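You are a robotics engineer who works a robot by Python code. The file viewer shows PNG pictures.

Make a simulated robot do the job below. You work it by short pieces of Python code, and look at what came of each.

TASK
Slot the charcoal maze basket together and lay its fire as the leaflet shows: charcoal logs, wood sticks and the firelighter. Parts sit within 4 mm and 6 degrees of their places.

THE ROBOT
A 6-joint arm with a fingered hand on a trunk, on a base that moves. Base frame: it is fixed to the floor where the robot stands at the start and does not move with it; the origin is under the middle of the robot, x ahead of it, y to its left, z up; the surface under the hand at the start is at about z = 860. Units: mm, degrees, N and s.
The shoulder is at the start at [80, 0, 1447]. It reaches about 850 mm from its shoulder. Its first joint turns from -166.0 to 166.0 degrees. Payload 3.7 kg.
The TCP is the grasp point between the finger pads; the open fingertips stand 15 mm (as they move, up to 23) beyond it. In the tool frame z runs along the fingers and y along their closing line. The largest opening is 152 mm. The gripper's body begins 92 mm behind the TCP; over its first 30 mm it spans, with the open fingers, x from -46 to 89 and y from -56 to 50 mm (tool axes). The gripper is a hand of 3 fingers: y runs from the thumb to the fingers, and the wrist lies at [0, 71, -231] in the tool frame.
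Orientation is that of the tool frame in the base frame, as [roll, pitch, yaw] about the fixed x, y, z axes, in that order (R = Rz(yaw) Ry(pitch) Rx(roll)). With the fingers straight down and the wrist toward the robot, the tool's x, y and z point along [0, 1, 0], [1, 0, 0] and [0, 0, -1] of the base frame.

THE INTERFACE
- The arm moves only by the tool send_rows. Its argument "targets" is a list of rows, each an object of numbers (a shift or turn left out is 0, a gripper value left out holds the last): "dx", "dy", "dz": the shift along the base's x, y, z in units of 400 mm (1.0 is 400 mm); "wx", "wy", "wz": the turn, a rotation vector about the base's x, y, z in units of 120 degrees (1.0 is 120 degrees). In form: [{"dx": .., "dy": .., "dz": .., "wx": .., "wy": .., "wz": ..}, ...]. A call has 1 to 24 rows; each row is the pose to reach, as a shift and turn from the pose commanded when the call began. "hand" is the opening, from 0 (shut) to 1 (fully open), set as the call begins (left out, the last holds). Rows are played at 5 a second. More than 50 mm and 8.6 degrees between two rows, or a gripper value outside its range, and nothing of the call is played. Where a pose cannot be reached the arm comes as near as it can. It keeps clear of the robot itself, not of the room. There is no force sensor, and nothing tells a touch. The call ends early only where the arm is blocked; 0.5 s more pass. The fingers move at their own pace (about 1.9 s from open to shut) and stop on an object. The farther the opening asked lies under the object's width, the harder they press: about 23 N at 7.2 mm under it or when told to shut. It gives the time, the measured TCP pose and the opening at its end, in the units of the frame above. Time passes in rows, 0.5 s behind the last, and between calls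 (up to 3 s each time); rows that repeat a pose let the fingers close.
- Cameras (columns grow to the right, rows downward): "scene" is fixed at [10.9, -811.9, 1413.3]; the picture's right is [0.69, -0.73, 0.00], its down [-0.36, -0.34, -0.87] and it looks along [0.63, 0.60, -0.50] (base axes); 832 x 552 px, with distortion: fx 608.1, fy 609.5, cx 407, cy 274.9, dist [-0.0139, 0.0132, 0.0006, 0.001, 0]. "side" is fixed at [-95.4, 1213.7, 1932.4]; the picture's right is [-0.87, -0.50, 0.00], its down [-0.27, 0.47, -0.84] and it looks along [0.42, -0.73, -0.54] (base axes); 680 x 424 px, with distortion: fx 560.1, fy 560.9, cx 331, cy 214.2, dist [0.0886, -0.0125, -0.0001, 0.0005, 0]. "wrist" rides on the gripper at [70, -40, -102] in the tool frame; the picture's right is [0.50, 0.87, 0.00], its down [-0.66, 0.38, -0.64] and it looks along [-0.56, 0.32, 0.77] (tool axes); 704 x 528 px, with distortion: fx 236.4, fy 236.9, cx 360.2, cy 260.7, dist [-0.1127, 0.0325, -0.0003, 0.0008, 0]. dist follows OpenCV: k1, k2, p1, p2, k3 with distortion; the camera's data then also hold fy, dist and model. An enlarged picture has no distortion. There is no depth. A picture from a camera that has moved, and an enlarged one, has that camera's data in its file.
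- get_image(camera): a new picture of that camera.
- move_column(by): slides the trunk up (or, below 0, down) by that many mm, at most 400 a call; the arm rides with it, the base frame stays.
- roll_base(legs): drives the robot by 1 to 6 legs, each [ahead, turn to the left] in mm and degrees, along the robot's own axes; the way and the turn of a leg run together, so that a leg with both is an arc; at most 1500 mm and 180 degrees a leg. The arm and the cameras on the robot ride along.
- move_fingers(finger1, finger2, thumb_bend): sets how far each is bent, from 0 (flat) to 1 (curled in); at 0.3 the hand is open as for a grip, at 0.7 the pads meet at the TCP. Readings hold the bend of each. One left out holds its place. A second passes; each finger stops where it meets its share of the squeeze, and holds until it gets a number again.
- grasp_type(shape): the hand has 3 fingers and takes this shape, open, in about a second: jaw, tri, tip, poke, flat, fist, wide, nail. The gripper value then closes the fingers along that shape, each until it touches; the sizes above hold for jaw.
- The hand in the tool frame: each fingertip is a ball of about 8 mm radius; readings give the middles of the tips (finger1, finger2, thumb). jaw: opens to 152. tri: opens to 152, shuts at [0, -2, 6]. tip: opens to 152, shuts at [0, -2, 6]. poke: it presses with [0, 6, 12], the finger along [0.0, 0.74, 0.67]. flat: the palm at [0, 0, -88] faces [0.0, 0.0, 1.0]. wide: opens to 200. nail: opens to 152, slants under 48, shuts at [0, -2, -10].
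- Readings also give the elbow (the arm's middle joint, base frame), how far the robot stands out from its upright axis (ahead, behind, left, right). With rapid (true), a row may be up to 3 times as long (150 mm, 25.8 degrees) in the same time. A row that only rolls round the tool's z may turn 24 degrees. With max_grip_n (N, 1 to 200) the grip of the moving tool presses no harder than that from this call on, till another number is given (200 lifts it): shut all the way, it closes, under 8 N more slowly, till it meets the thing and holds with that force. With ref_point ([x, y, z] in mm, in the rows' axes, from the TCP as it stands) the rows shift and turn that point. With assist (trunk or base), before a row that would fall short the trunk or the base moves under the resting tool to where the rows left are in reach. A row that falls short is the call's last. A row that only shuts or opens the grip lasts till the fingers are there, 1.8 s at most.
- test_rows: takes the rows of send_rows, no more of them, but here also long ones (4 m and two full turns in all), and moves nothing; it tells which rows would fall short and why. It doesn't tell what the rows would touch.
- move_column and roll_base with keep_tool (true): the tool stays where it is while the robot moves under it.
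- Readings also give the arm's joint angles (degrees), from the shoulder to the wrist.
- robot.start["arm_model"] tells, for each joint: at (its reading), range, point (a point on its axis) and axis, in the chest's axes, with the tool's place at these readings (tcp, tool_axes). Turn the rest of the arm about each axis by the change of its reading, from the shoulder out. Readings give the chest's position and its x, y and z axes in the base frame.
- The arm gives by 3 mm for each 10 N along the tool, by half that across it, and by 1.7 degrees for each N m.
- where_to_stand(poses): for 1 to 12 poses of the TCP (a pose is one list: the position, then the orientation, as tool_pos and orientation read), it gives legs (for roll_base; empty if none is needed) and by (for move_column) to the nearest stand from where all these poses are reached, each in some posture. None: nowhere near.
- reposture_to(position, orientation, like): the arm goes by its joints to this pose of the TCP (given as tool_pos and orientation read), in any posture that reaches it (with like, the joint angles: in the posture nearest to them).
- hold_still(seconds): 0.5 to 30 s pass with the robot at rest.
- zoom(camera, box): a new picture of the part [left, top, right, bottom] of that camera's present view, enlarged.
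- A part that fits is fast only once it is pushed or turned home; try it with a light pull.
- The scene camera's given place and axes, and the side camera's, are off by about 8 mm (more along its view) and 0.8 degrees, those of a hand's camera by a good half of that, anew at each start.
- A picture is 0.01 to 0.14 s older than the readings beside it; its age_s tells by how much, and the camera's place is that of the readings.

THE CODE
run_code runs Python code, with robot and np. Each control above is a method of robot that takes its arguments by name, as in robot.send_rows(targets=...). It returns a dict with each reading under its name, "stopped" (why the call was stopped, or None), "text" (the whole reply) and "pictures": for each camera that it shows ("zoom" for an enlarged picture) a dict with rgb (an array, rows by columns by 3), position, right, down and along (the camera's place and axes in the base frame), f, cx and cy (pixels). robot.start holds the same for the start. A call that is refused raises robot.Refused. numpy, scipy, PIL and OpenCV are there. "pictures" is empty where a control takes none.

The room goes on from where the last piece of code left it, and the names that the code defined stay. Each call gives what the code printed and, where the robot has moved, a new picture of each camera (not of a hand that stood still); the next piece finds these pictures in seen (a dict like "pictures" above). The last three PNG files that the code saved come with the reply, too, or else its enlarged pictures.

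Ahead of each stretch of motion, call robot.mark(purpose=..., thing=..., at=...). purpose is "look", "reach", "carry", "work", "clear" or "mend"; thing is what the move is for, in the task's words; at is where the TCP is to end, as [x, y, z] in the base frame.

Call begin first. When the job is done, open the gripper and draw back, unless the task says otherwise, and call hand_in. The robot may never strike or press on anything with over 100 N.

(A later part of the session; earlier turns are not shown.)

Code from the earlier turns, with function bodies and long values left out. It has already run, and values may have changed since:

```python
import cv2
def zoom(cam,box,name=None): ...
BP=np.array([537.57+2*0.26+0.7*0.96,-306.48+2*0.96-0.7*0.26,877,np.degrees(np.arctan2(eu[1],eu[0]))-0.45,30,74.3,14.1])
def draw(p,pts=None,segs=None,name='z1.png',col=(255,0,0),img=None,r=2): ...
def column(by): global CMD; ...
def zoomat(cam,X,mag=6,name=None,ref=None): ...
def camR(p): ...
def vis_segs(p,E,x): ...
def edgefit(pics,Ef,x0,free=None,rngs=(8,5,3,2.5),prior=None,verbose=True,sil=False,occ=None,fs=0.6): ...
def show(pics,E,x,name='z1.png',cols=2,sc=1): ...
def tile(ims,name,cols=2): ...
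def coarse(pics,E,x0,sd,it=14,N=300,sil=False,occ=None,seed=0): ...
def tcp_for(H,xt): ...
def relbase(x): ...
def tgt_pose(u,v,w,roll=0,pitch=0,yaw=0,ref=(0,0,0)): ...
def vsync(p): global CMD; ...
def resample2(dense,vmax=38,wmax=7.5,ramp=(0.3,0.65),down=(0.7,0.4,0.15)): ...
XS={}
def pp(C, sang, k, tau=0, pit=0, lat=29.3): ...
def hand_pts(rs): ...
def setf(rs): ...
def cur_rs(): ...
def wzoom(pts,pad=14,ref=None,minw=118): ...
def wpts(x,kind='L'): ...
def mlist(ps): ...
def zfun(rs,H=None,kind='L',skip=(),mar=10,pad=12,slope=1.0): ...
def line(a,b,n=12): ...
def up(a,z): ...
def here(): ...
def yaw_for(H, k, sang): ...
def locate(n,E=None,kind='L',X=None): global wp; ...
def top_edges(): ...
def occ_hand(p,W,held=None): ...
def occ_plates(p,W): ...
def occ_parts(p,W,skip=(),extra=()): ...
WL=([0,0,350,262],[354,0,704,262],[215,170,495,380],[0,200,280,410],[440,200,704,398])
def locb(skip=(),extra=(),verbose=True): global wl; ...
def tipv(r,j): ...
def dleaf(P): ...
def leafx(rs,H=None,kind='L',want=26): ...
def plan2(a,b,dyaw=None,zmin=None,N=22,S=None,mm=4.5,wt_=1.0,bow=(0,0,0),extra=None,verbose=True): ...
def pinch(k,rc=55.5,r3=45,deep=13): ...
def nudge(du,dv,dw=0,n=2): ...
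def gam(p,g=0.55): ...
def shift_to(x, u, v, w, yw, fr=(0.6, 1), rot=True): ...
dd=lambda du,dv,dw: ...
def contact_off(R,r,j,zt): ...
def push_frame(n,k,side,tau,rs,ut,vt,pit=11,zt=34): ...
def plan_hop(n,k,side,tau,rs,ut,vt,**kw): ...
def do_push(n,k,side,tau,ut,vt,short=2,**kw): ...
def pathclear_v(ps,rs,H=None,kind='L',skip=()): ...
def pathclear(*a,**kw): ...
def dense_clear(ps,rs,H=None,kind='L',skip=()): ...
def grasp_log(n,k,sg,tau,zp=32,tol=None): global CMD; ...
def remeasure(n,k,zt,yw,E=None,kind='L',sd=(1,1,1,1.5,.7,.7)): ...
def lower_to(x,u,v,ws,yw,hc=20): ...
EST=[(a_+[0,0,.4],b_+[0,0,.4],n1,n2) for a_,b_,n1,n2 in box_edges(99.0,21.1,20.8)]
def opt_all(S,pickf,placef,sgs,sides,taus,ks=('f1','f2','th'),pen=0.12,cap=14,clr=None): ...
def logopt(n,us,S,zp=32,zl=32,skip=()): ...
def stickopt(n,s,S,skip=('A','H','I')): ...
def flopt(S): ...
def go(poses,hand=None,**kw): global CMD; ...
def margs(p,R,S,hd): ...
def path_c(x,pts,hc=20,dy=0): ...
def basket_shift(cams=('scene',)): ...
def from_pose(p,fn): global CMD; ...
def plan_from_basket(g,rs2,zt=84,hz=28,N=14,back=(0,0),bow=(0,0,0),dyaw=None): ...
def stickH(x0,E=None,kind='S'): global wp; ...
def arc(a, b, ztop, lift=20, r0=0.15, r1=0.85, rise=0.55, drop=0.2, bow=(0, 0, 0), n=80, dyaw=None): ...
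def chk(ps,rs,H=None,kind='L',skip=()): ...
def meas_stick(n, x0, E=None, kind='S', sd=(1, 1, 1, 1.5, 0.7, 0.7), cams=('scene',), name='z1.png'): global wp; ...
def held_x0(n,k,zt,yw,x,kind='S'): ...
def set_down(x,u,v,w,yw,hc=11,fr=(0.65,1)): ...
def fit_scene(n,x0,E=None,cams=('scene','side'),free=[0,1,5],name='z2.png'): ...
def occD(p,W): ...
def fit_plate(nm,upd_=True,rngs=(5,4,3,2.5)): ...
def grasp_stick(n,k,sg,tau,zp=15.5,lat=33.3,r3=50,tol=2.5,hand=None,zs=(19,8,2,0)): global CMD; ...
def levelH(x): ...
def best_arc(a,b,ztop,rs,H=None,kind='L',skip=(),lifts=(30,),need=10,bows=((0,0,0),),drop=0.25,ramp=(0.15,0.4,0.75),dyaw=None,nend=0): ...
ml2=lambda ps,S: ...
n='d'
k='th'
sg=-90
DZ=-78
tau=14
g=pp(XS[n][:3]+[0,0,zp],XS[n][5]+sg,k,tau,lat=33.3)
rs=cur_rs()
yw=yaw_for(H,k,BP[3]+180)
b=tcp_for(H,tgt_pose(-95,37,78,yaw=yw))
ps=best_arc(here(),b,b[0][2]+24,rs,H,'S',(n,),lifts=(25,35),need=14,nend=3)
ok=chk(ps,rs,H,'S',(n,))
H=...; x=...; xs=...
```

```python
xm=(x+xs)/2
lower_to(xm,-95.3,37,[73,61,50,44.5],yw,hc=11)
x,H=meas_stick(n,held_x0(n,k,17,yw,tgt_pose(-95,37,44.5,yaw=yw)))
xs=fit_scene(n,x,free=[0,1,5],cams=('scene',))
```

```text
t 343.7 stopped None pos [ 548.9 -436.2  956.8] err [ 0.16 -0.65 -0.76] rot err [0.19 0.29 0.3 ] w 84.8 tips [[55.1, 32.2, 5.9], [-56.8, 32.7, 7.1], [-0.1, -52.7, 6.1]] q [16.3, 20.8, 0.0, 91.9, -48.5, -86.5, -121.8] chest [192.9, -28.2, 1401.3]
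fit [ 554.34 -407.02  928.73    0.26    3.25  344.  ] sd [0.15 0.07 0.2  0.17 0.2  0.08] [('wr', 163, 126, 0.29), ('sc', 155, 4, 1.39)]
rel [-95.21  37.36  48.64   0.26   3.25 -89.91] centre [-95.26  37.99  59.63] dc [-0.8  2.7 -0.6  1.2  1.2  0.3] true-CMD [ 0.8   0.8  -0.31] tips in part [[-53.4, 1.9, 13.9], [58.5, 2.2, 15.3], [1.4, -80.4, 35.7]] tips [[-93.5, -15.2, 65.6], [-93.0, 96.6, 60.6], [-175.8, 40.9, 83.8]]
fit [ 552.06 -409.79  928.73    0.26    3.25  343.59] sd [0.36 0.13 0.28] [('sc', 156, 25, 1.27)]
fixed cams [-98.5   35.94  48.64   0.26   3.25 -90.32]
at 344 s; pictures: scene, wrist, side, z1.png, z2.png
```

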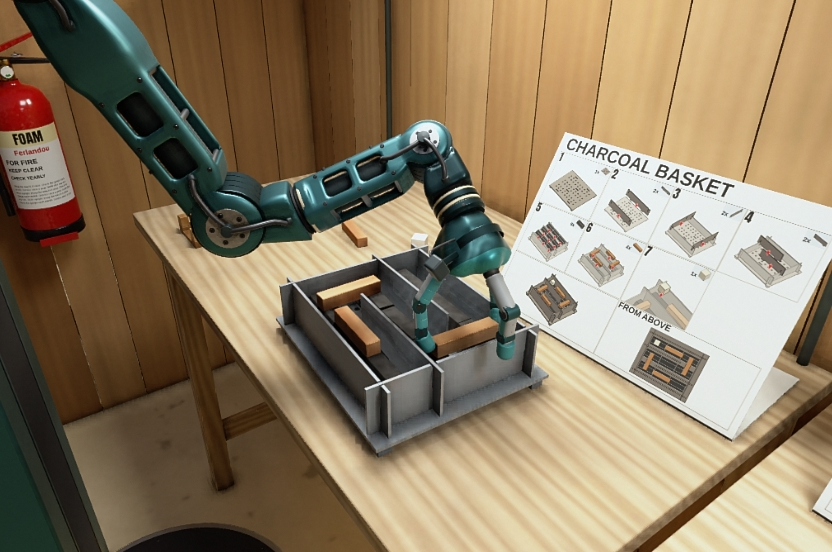

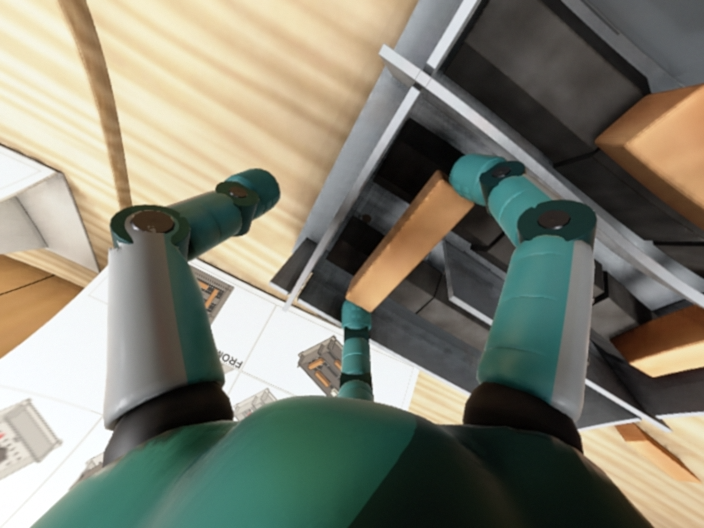

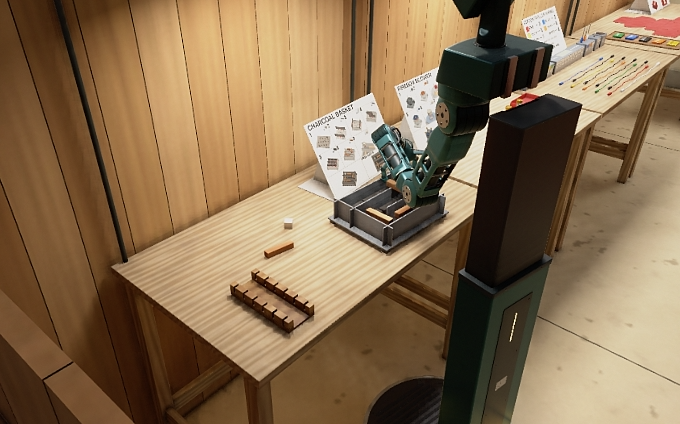

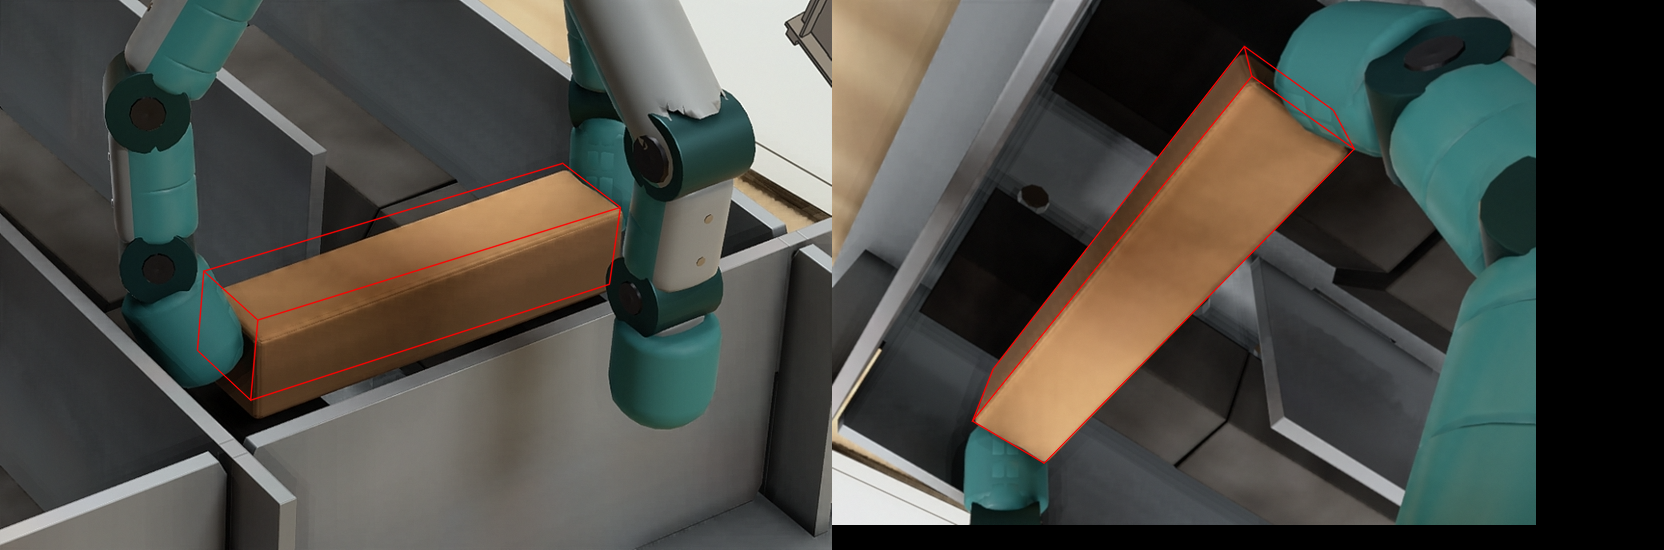

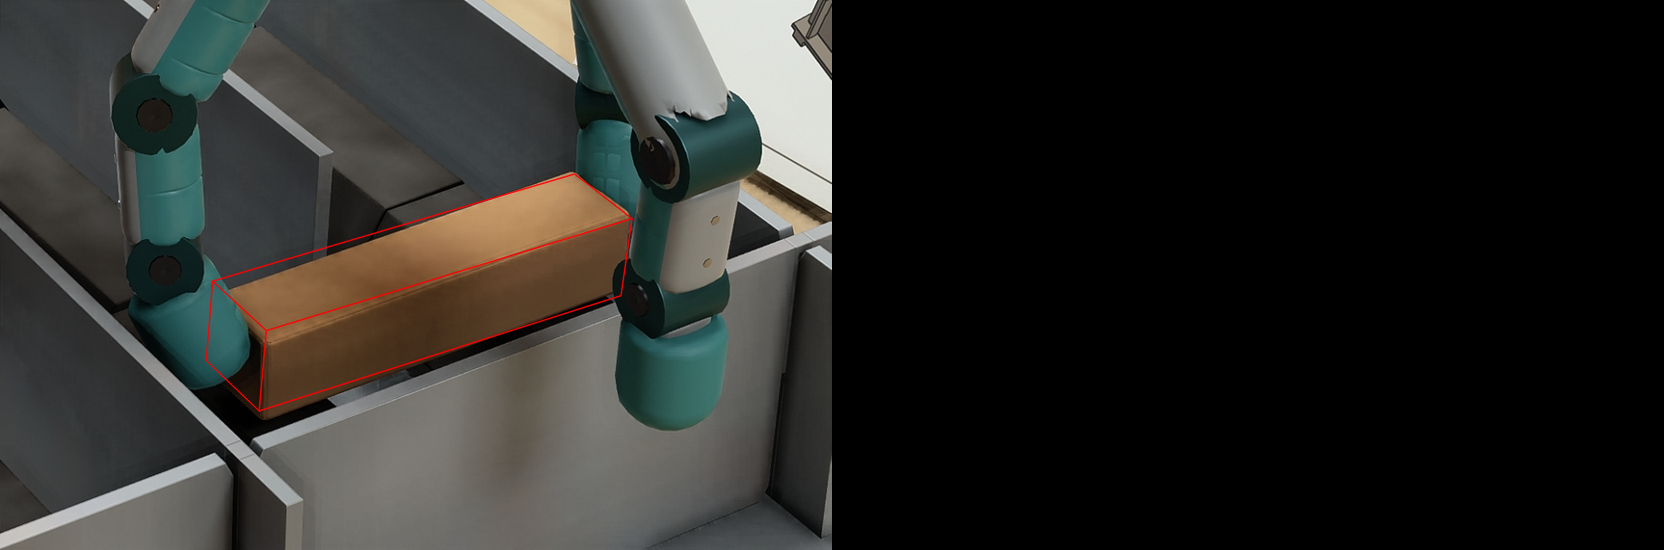

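```python
x0=tgt_pose(-95.3,37,45,yaw=yw,pitch=0.8)
xs=fit_scene(n,x0,free=[0,1,2,5],cams=('scene',))
for i in range(3):
    dc=locb(skip=(n,),extra=[(x0,'S')],verbose=False); print(dc.round(1))
x,H=meas_stick(n,xs)
```

```text
fit [ 558.8  -403.99  921.01    0.      0.8   -16.03] sd [1.16 0.94 1.07 0.1 ] [('sc', 153, 85, 0.31)]
fixed cams [-91.06  40.8   40.93   0.     0.8  -89.94]
[-0.4  2.  -0.5  0.9  1.   0.2]
[-0.6  2.3 -0.5  1.   1.1  0.2]
[-0.8  2.8 -0.6  1.2  1.2  0.3]
fit [ 554.71 -407.07  928.5     0.3     3.7   -15.91] sd [0.14 0.07 0.21 0.17 0.21 0.08] [('wr', 166, 120, 0.25), ('sc', 155, 8, 1.04)]
rel [-95.16  37.73  48.42   0.3    3.7  -89.82] centre [-95.21  38.44  59.39] dc [-0.8  2.7 -0.6  1.2  1.2  0.3] true-CMD [ 0.8   0.81 -0.31] tips in part [[-53.9, 1.9, 13.7], [58.0, 2.1, 15.9], [0.6, -80.5, 36.0]] tips [[-93.5, -15.2, 65.6], [-93.0, 96.6, 60.6], [-175.8, 40.9, 83.8]]
at 344 s; pictures: z2.png, z1.png
```

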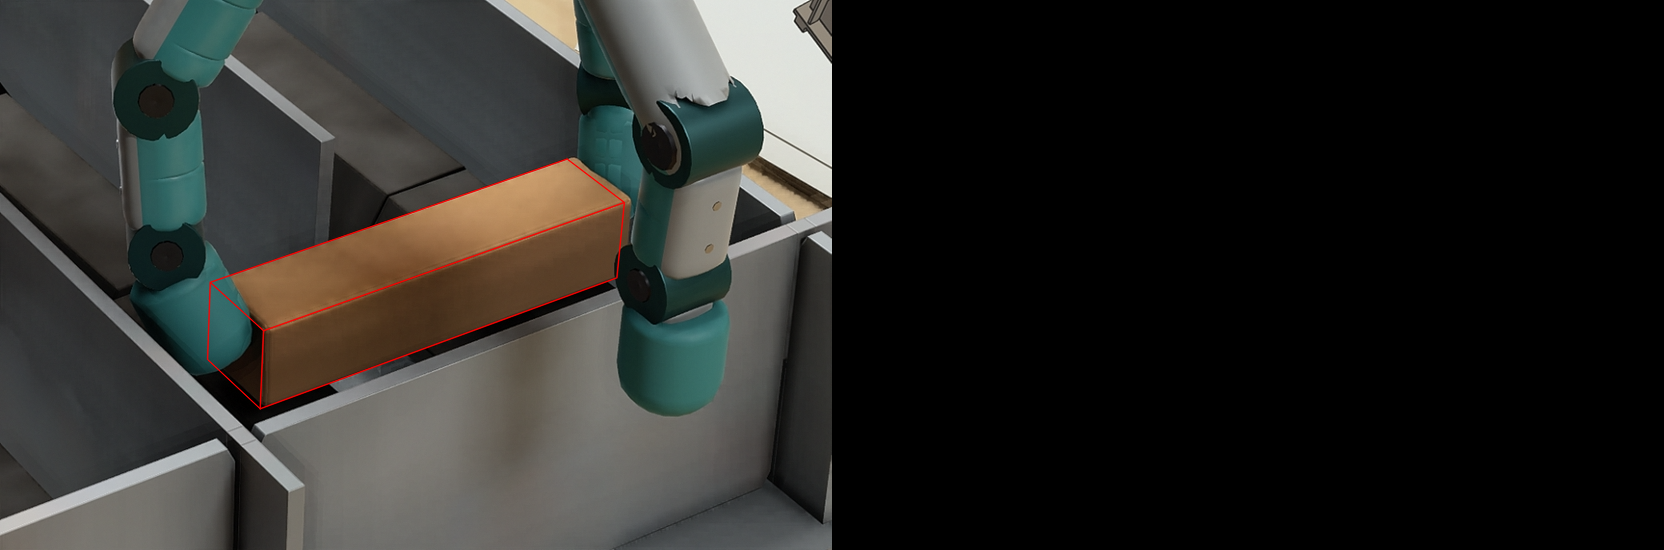

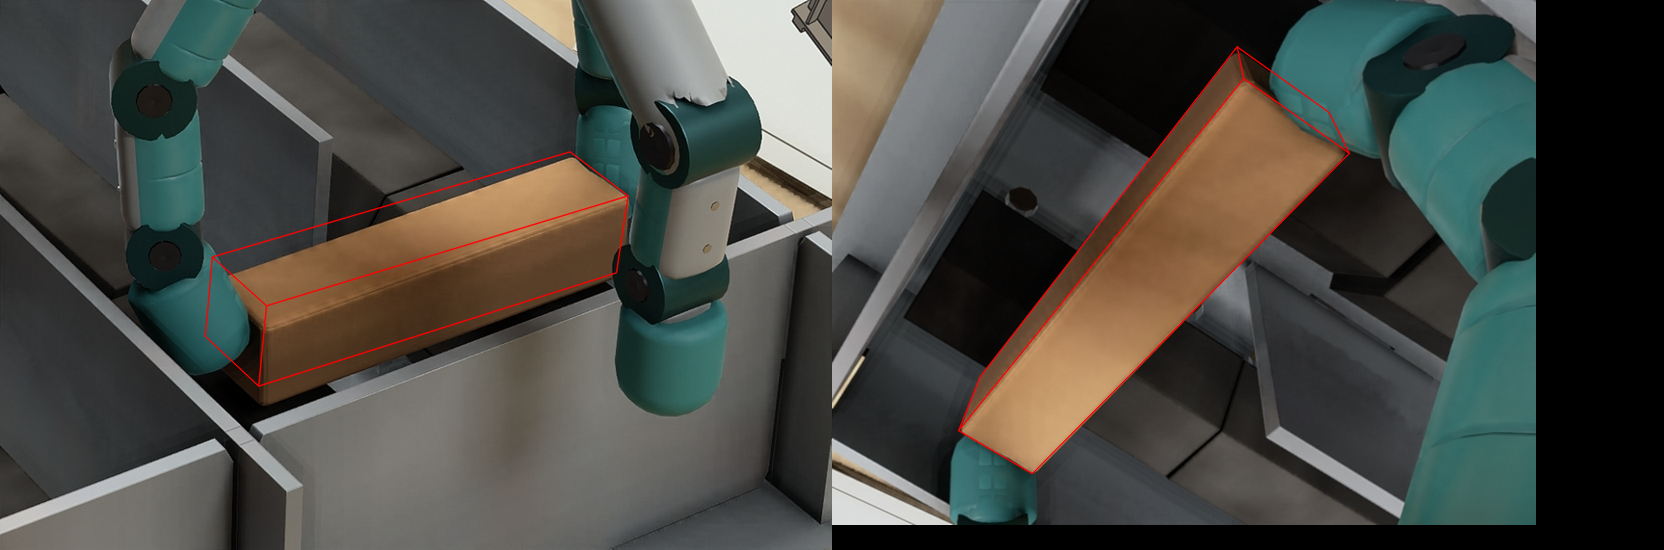

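```python
dc0=np.array([1.9,-0.3,0.7,-0.1,-0.1,-0.2])
E=top_edges(); ims=[]
for p in wl:
    p['dc']=dc0; ims.append(draw(p,None,vis_segs(p,E,np.zeros(6)),name=None))
print(len(ims)); tile([cv2.resize(i,None,fx=.9,fy=.9) for i in ims],'z1.png',cols=3)
oc=lambda p,W:occ_hand(p,W)|occ_plates(p,W)|occ_parts(p,W,(n,))
wp=[wzoom(wpts(x0,'S'))]; wp[0]['dc']=dc0; Pq=[zoomat('scene',x0[:3]+[0,0,12])]
x=edgefit(wp+Pq,lambda y:EST,x0,rngs=(10,7,5,3,2.5),occ=oc,prior=lambda y:(y-x0)/np.array([3,3,1.5,3,1,3])); print(relbase(x)); show(Pq+wp,EST,x,'z2.png')
```

```text
5
fit [ 555.52 -407.27  924.54   -0.63    0.28  -16.42] sd [0.14 0.07 0.07 0.15 0.13 0.08] [('wr', 159, 85, 0.34), ('sc', 153, 99, 0.33)]
[-95.13  38.57  44.46  -0.63   0.28 -90.33]
at 344 s; pictures: z1.png, z2.png
```

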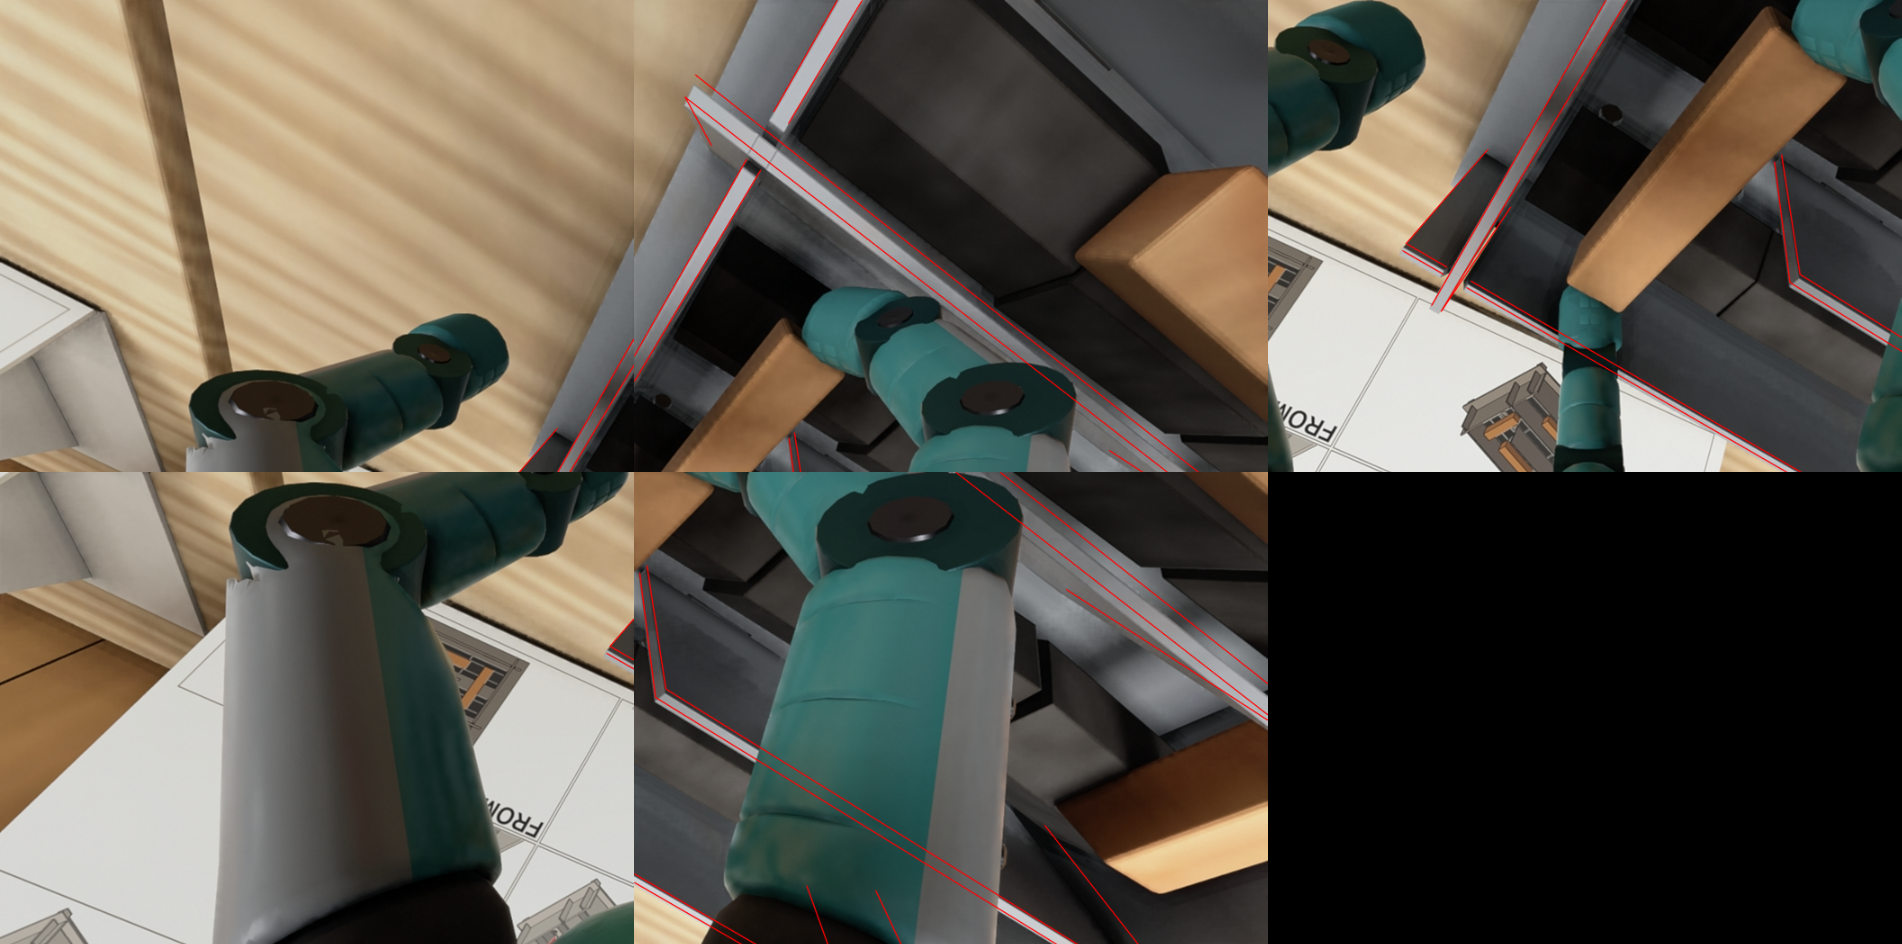

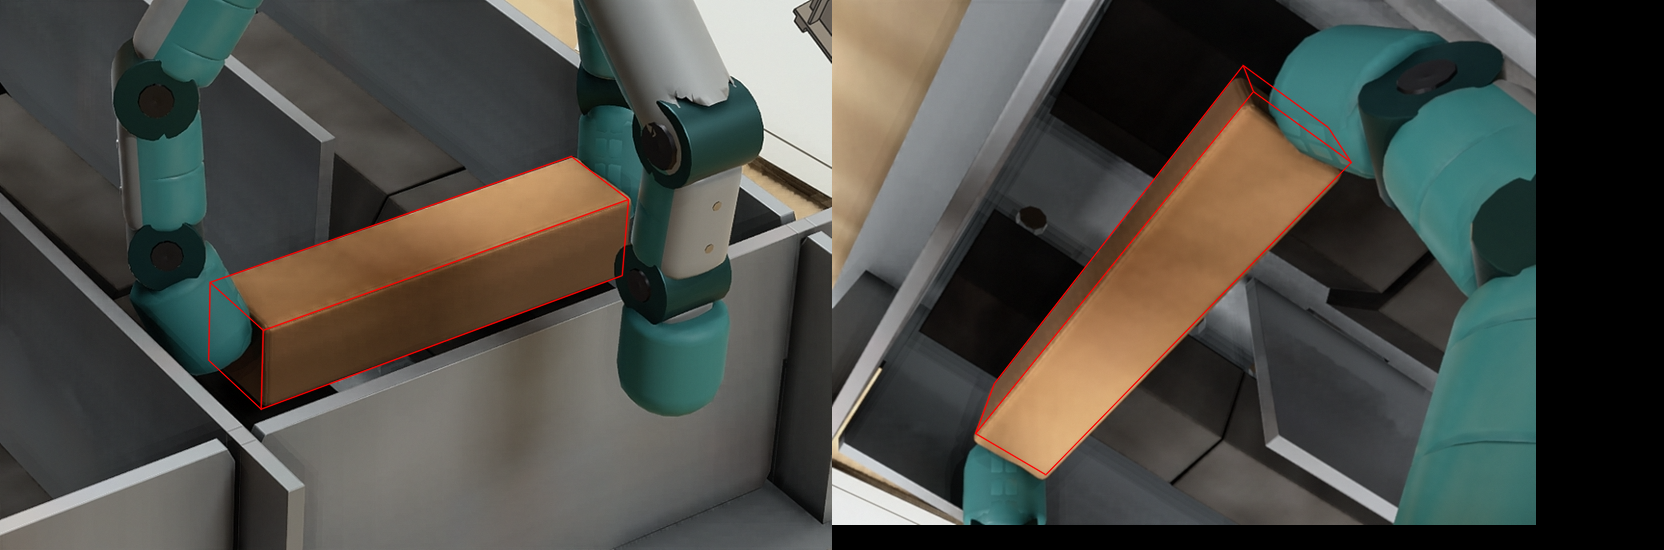

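```python
def locb(skip=(),extra=(),verbose=True):
    global wl
    wl=[zoom('wrist',b) for b in WL]; E=top_edges(); c=np.array(wl[0]['position']); E=[(a-c,b-c,n1,n2) for a,b,n1,n2 in E]; x0=np.r_[c,0,0,0]
    oc=lambda p,W:occ_hand(p,W)|occ_plates(p,W)|occ_parts(p,W,skip,extra)
    x=coarse(wl,E,x0,[1,1,1,.02,.02,.02],it=9,N=120,occ=oc); x[3:]=0; x=edgefit(wl,lambda y:E,x,rngs=(5,3.5,2.5),prior=lambda y:(y-x0)/np.array([1,1,.5,.015,.015,.03]),occ=oc,verbose=verbose)
    R0=camR(wl[0]); dc=np.r_[-(x[:3]-c)@R0,-x[3:]@R0]
    for p in wl: p['dc']=dc
    return dc
dc=locb(skip=(n,),extra=[(x0,'S')]); print(dc.round(2))
tile([cv2.resize(draw(p,None,vis_segs(p,top_edges(),np.zeros(6)),name=None),None,fx=.9,fy=.9) for p in wl[1:3]+wl[4:]],'z2.png',cols=3)
x,H=meas_stick(n,x)
```

```text
fit [ 480.42 -431.24 1067.6    -0.3    -0.     -0.2 ] sd [0.05 0.13 0.08 0.06 0.02 0.02] [('wr', 29, 24, 0.19), ('wr', 206, 137, 0.45), ('wr', 233, 151, 0.39), ('wr', 8, 8, 0.12), ('wr', 250, 52, 0.65)]
[ 1.58 -1.38  0.29 -0.11  0.34  0.01]
fit [ 556.3  -407.34  924.46   -0.35    0.57  -16.25] sd [0.1  0.06 0.07 0.17 0.11 0.07] [('wr', 160, 86, 0.37), ('sc', 153, 119, 0.47)]
rel [-94.98  39.33  44.38  -0.35   0.57 -90.16] centre [-94.91  39.44  55.38] dc [ 1.6 -1.4  0.3 -0.1  0.3  0. ] true-CMD [ 0.33  0.84 -1.95] tips in part [[-54.8, 1.1, 17.5], [57.1, 2.0, 16.6], [0.8, -81.2, 37.4]] tips [[-93.6, -15.3, 62.5], [-93.1, 96.6, 60.4], [-175.9, 40.3, 82.2]]
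at 344 s; pictures: z2.png, z1.png
```

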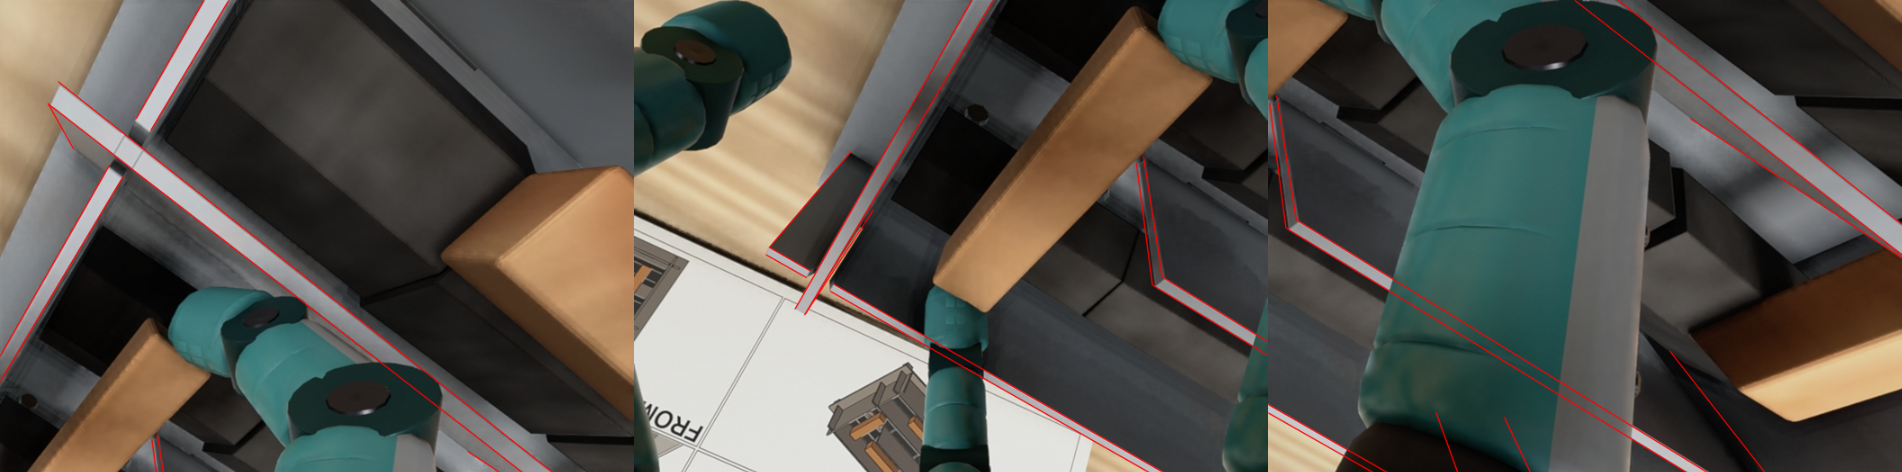

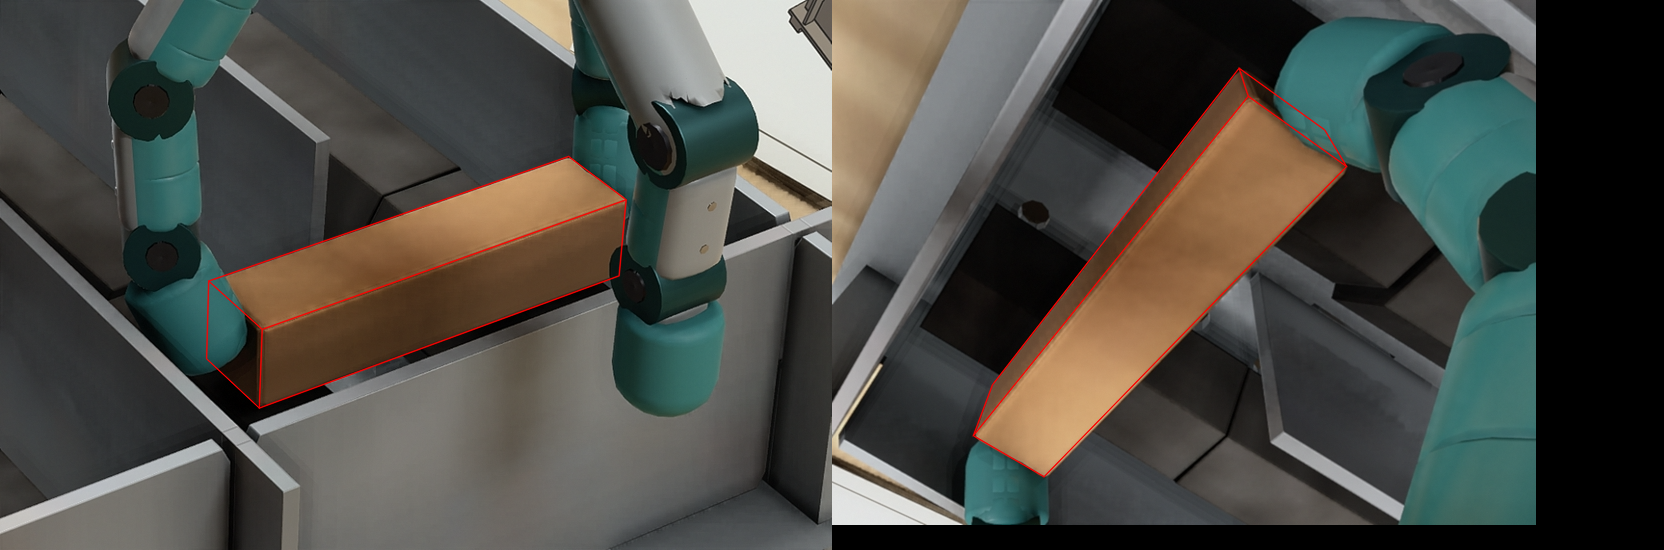

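```python
set_down(x,-95.4,36.8,40.4,yw,fr=(0.6,1))
x,H=meas_stick(n,tgt_pose(-95.4,36.8,40.4,yaw=yw))
```

```text
t 344.3 stopped None pos [ 546.3 -435.5  951.8] err [ 0.23 -0.21 -1.78] rot err [0.1 0.  0.3] w 84.8 tips [[55.1, 32.2, 5.9], [-56.8, 32.7, 7.1], [-0.1, -52.7, 6.1]] q [16.4, 20.1, 0.0, 92.0, -48.4, -86.0, -121.5] chest [192.9, -28.3, 1401.3]
fit [ 553.71 -406.97  921.33   -0.41    0.33  -16.24] sd [0.11 0.07 0.11 0.2  0.15 0.07] [('wr', 161, 93, 0.39), ('sc', 153, 64, 0.57)]
rel [-95.34  36.74  41.25  -0.41   0.33 -90.15] centre [-95.26  36.8   52.25] dc [ 0.8 -1.5 -0.1 -0.1  0.3 -0.1] true-CMD [ 0.43  0.94 -0.98] tips in part [[-54.7, 1.1, 17.8], [57.2, 2.0, 16.5], [1.0, -81.2, 37.4]] tips [[-94.0, -17.9, 59.4], [-93.4, 94.0, 57.4], [-176.3, 37.7, 79.3]]
at 344 s; pictures: scene, wrist, side, z1.png
```

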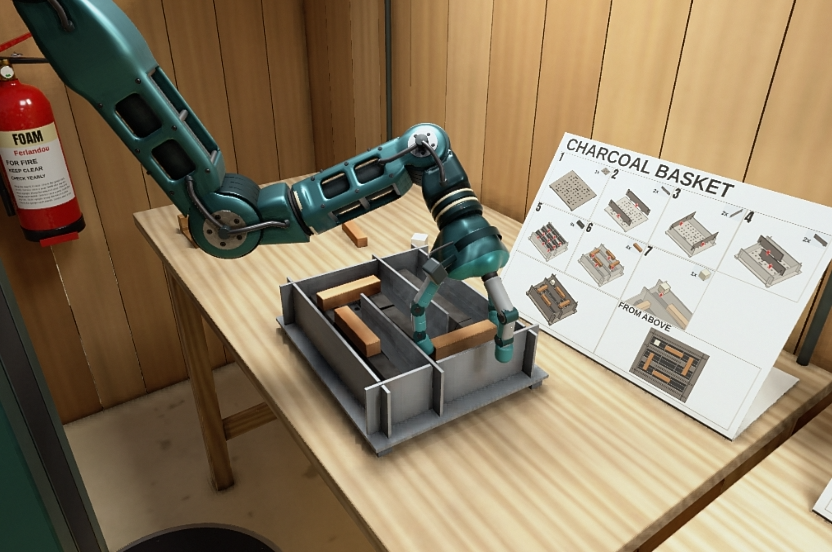

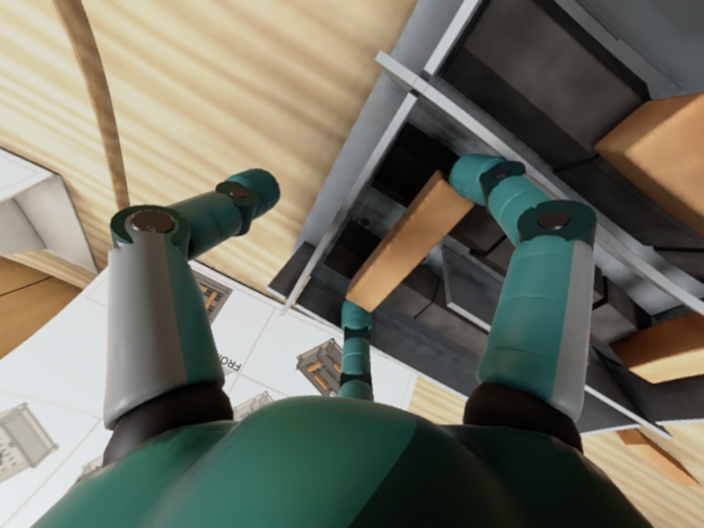

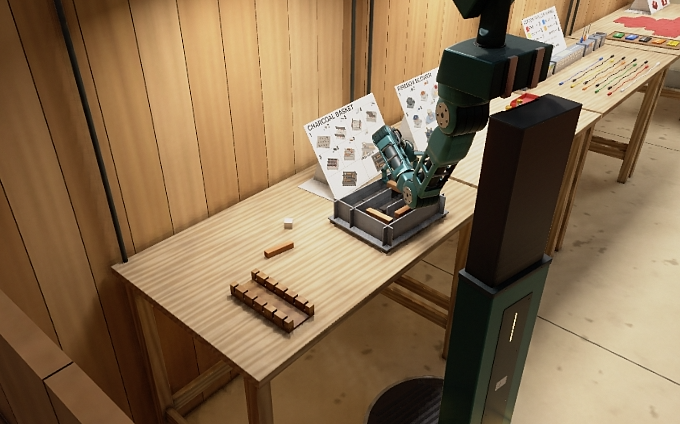

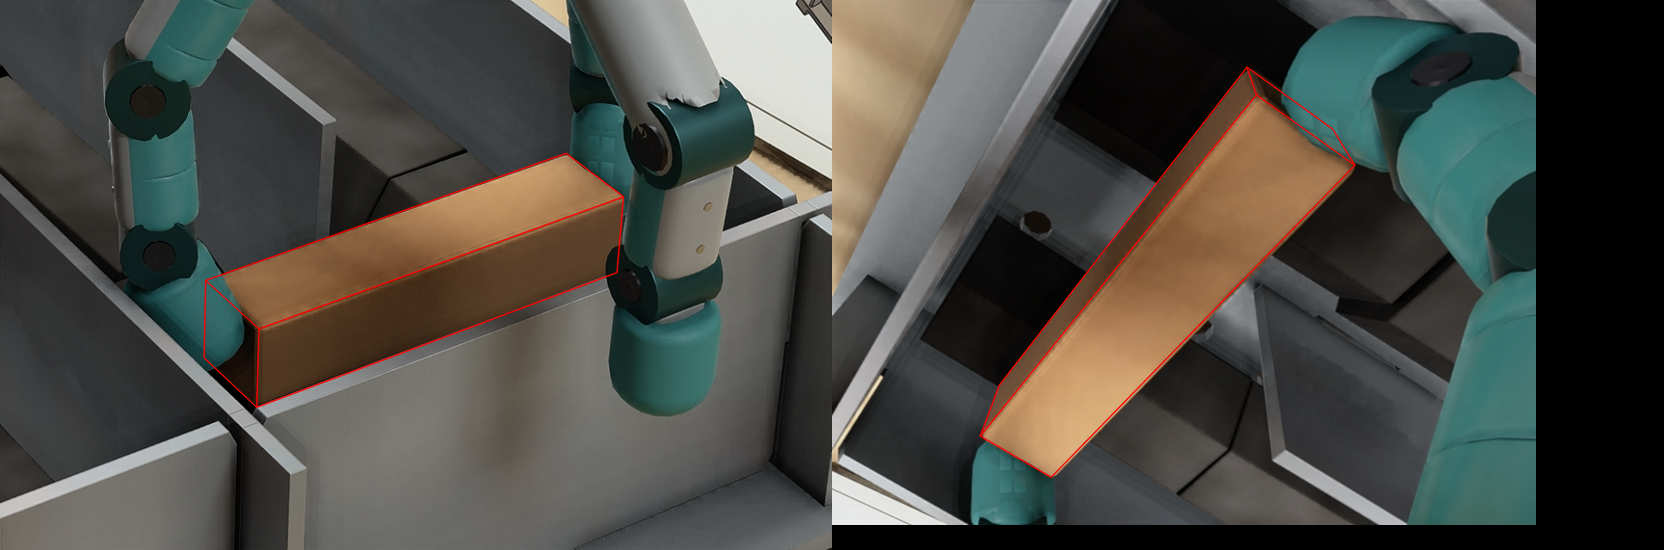

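```python
robot.mark(purpose='clear',thing='wood stick',at=[float(v) for v in here()[0]])
setf({'f1':66.5,'f2':66.5})
x,_=meas_stick(n,tgt_pose(-95,37,40,yaw=yw)); xs=fit_scene(n,tgt_pose(*relbase(x)[:2],40,yaw=yw),cams=('scene',))
```

```text
t 345.3 stopped None pos [ 546.3 -435.4  951.8] err [ 0.23 -0.11 -1.78] rot err [0.1 0.  0.3] w 88.4 tips [[59.2, 34.6, 5.6], [-58.7, 34.1, 6.2], [-0.1, -52.7, 6.1]] q [16.4, 20.2, 0.0, 92.0, -48.4, -86.0, -121.6] chest [192.9, -28.3, 1401.3]
[0.39, 0.39, 0.44] [68.6, 67.9, 52.7]
fit [ 554.18 -405.55  919.88    0.66   -0.07  -16.4 ] sd [0.08 0.06 0.1  0.18 0.12 0.07] [('wr', 159, 96, 0.34), ('sc', 155, 61, 0.51)]
rel [-93.84  36.8   39.8    0.66  -0.07 -90.31] centre [-93.97  36.79  50.8 ] dc [ 1.  -1.9  0.6 -0.1  0.3 -0.1] true-CMD [ 0.43  1.15 -1.81] tips in part [[-58.8, 2.3, 18.5], [59.1, 2.7, 17.2], [1.3, -81.8, 39.6]] tips [[-91.4, -22.0, 58.3], [-91.6, 95.9, 57.1], [-176.1, 37.7, 78.4]]
fit [ 553.94 -406.13  920.08    0.      0.    -16.57] sd [0.11 0.07 0.13] [('sc', 153, 81, 0.25)]
fixed cams [-94.48  36.73  40.     0.     0.   -90.48]
at 345 s; pictures: scene, wrist, side, z1.png, z2.png
```

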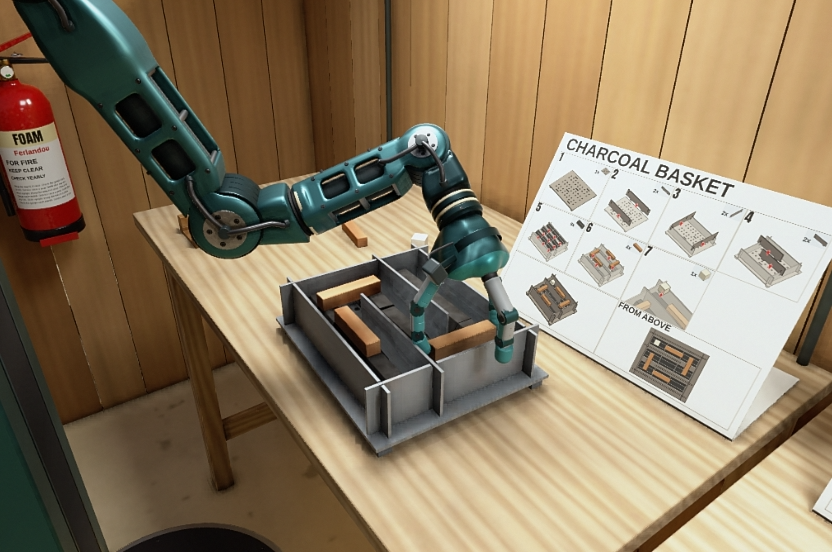

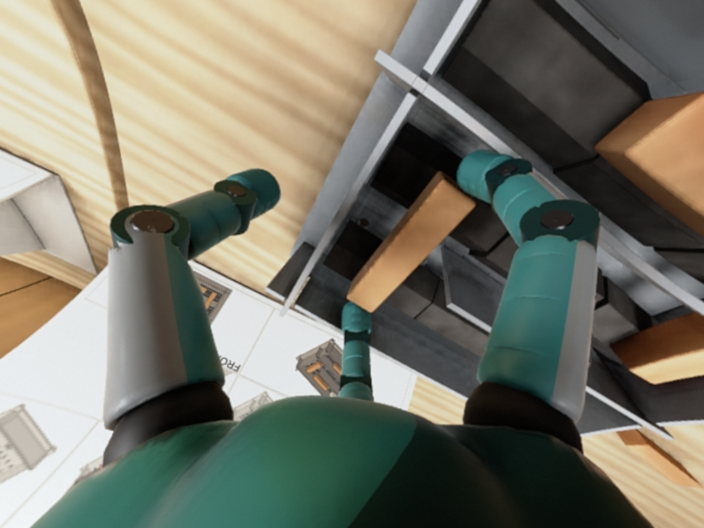

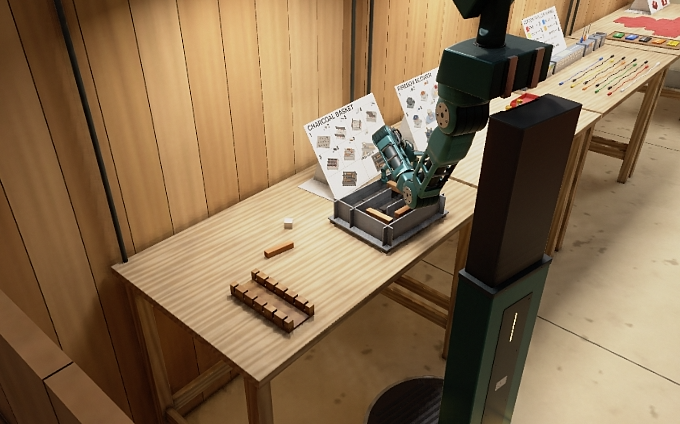

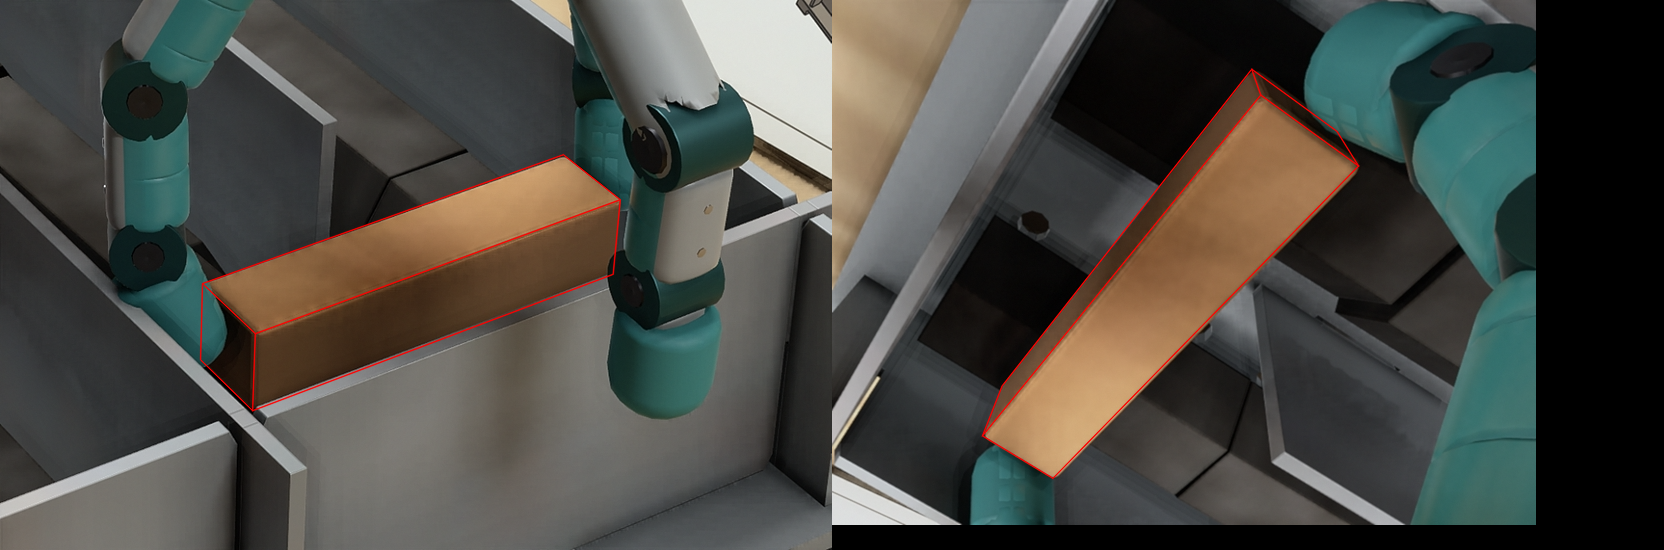

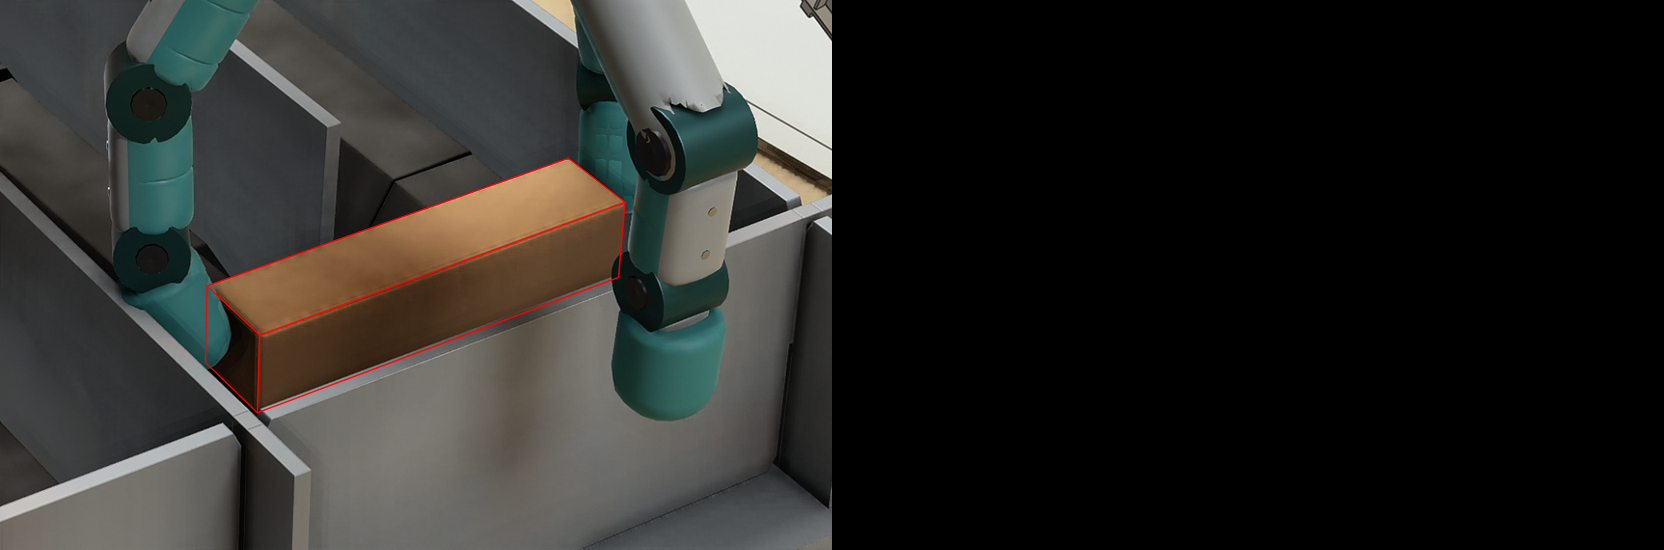

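```python
XS['d']=xs.copy(); vsync(wp[0])
n='c'; k='f1'; sg=90; tau=0; zp=16
g=pp(XS[n][:3]+[0,0,zp],XS[n][5]+sg,k,tau,lat=33.3); hov=up(g,42); a=here(); rs=cur_rs()
print(mlist([g,hov]))
p2=up(a,32)
D=line(a,p2)[:-1]+plan2(p2,hov,zmin=zfun(rs,mar=14),N=16,extra=leafx(rs)); ps=resample2(D,ramp=(0.15,0.45,0.8)); ok=chk(ps,rs); print(ok)
ps2=best_arc(a,hov,a[0][2]+60,rs,lifts=(32,),need=14,drop=0.15,ramp=(0.15,0.45,0.8),nend=2); ok2=chk(ps2,rs); print(ok2)
```

```text
[15, 9]
plan dyaw 23 max tilt 13.9 min margin 5.7 len 538 nfev 9 cost 4.9
19 [28, 26, 23, 19, 16, 14, 11, 9, 8, 7, 6, 5, 5, 5, 6, 7, 8, 8, 9]
Sfar:2 Sfar:3 Sfar:8 Sfar:15 Sfar:18 Sfar:21 Sfar:23 Sfar:25 Ep:20 Ep:19 Sfar:20 Sfar:13 Sfar:15 Sfar:43 c:47 c:38 c:32 c:29 c:28
[[-123, 37, 77], [-123, 37, 94], [-105, 42, 106], [-70, 50, 110], [-34, 58, 113], [1, 66, 114], [37, 73, 113], [73, 80, 112], [108, 86, 109], [144, 91, 104], [180, 95, 99], [215, 97, 91], [251, 98, 82], [286, 97, 73], [321, 95, 64], [356, 92, 55], [381, 89, 49], [395, 88, 45], [400, 87, 44]]
True
[(1, 23, 19, 32, (0, 0, 0), 0, 0.6), (1, 25, 19, 32, (0, 0, 0), 0, 0.8), (0, 24, 19, 32, (0, 0, 0), 0.02, 0.95), (0, 24, 19, 32, (0, 0, 0), 0.15, 0.85)]
19 [28, 26, 22, 19, 15, 13, 10, 8, 6, 5, 3, 2, 1, 1, 2, 4, 6, 8, 9]
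Sfar:2 Sfar:3 Sfar:10 Sfar:23 Sfar:27 Sfar:30 Sfar:31 Sfar:30 Ep:29 Ep:28 Ep:23 Ep:22 Sfar:29 Sfar:54 c:64 c:51 c:40 c:31 c:28
[[-123, 37, 77], [-123, 37, 94], [-109, 39, 112], [-72, 42, 116], [-36, 46, 118], [1, 49, 118], [37, 53, 118], [74, 56, 116], [111, 60, 114], [147, 63, 111], [183, 67, 107], [220, 70, 103], [256, 73, 97], [292, 77, 89], [327, 80, 80], [362, 84, 68], [384, 86, 56], [396, 87, 48], [400, 87, 44]]
False
at 345 s; pictures: none, as the robot has not moved
```

```python
robot.mark(purpose='reach',thing='wood stick',at=[float(v) for v in g[0]])
go(ps)
xs=fit_scene('d',XS['d'],name='z1.png'); XS['d']=xs
x,tt=locate(n,E=EST,kind='S',X=XS[n])
```

```text
t 349.5 stopped None pos [738.3  53.7 925.3] err [-1.28 -1.48  1.22] rot err [-0.29 -0.13 -0.43] w 88.4 tips [[57.8, 34.0, 5.5], [-58.4, 34.1, 5.9], [-0.1, -52.7, 6.1]] q [-44.5, 37.6, 0.0, 60.6, -40.5, -106.2, -83.6] chest [192.9, -28.0, 1401.3]
fit [ 553.52 -406.04  920.08    0.      0.    -16.53] sd [0.08 0.05 0.09] [('sc', 153, 106, 0.26), ('si', 63, 22, 0.6)]
fixed cams [-94.51  36.3   40.     0.     0.   -90.44]
fit [771.55  40.49 862.59  -2.27   1.58  65.99] sd [0.23 0.13 0.36 0.23 0.35 0.16] [('wr', 154, 104, 0.25)]
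seen-known [ 1.35 -1.59  2.51 -2.27  1.58 -0.84] true-CMD [ 0.86  1.41 -2.44]
at 349 s; pictures: scene, wrist, side, z1.png, z2.png
```

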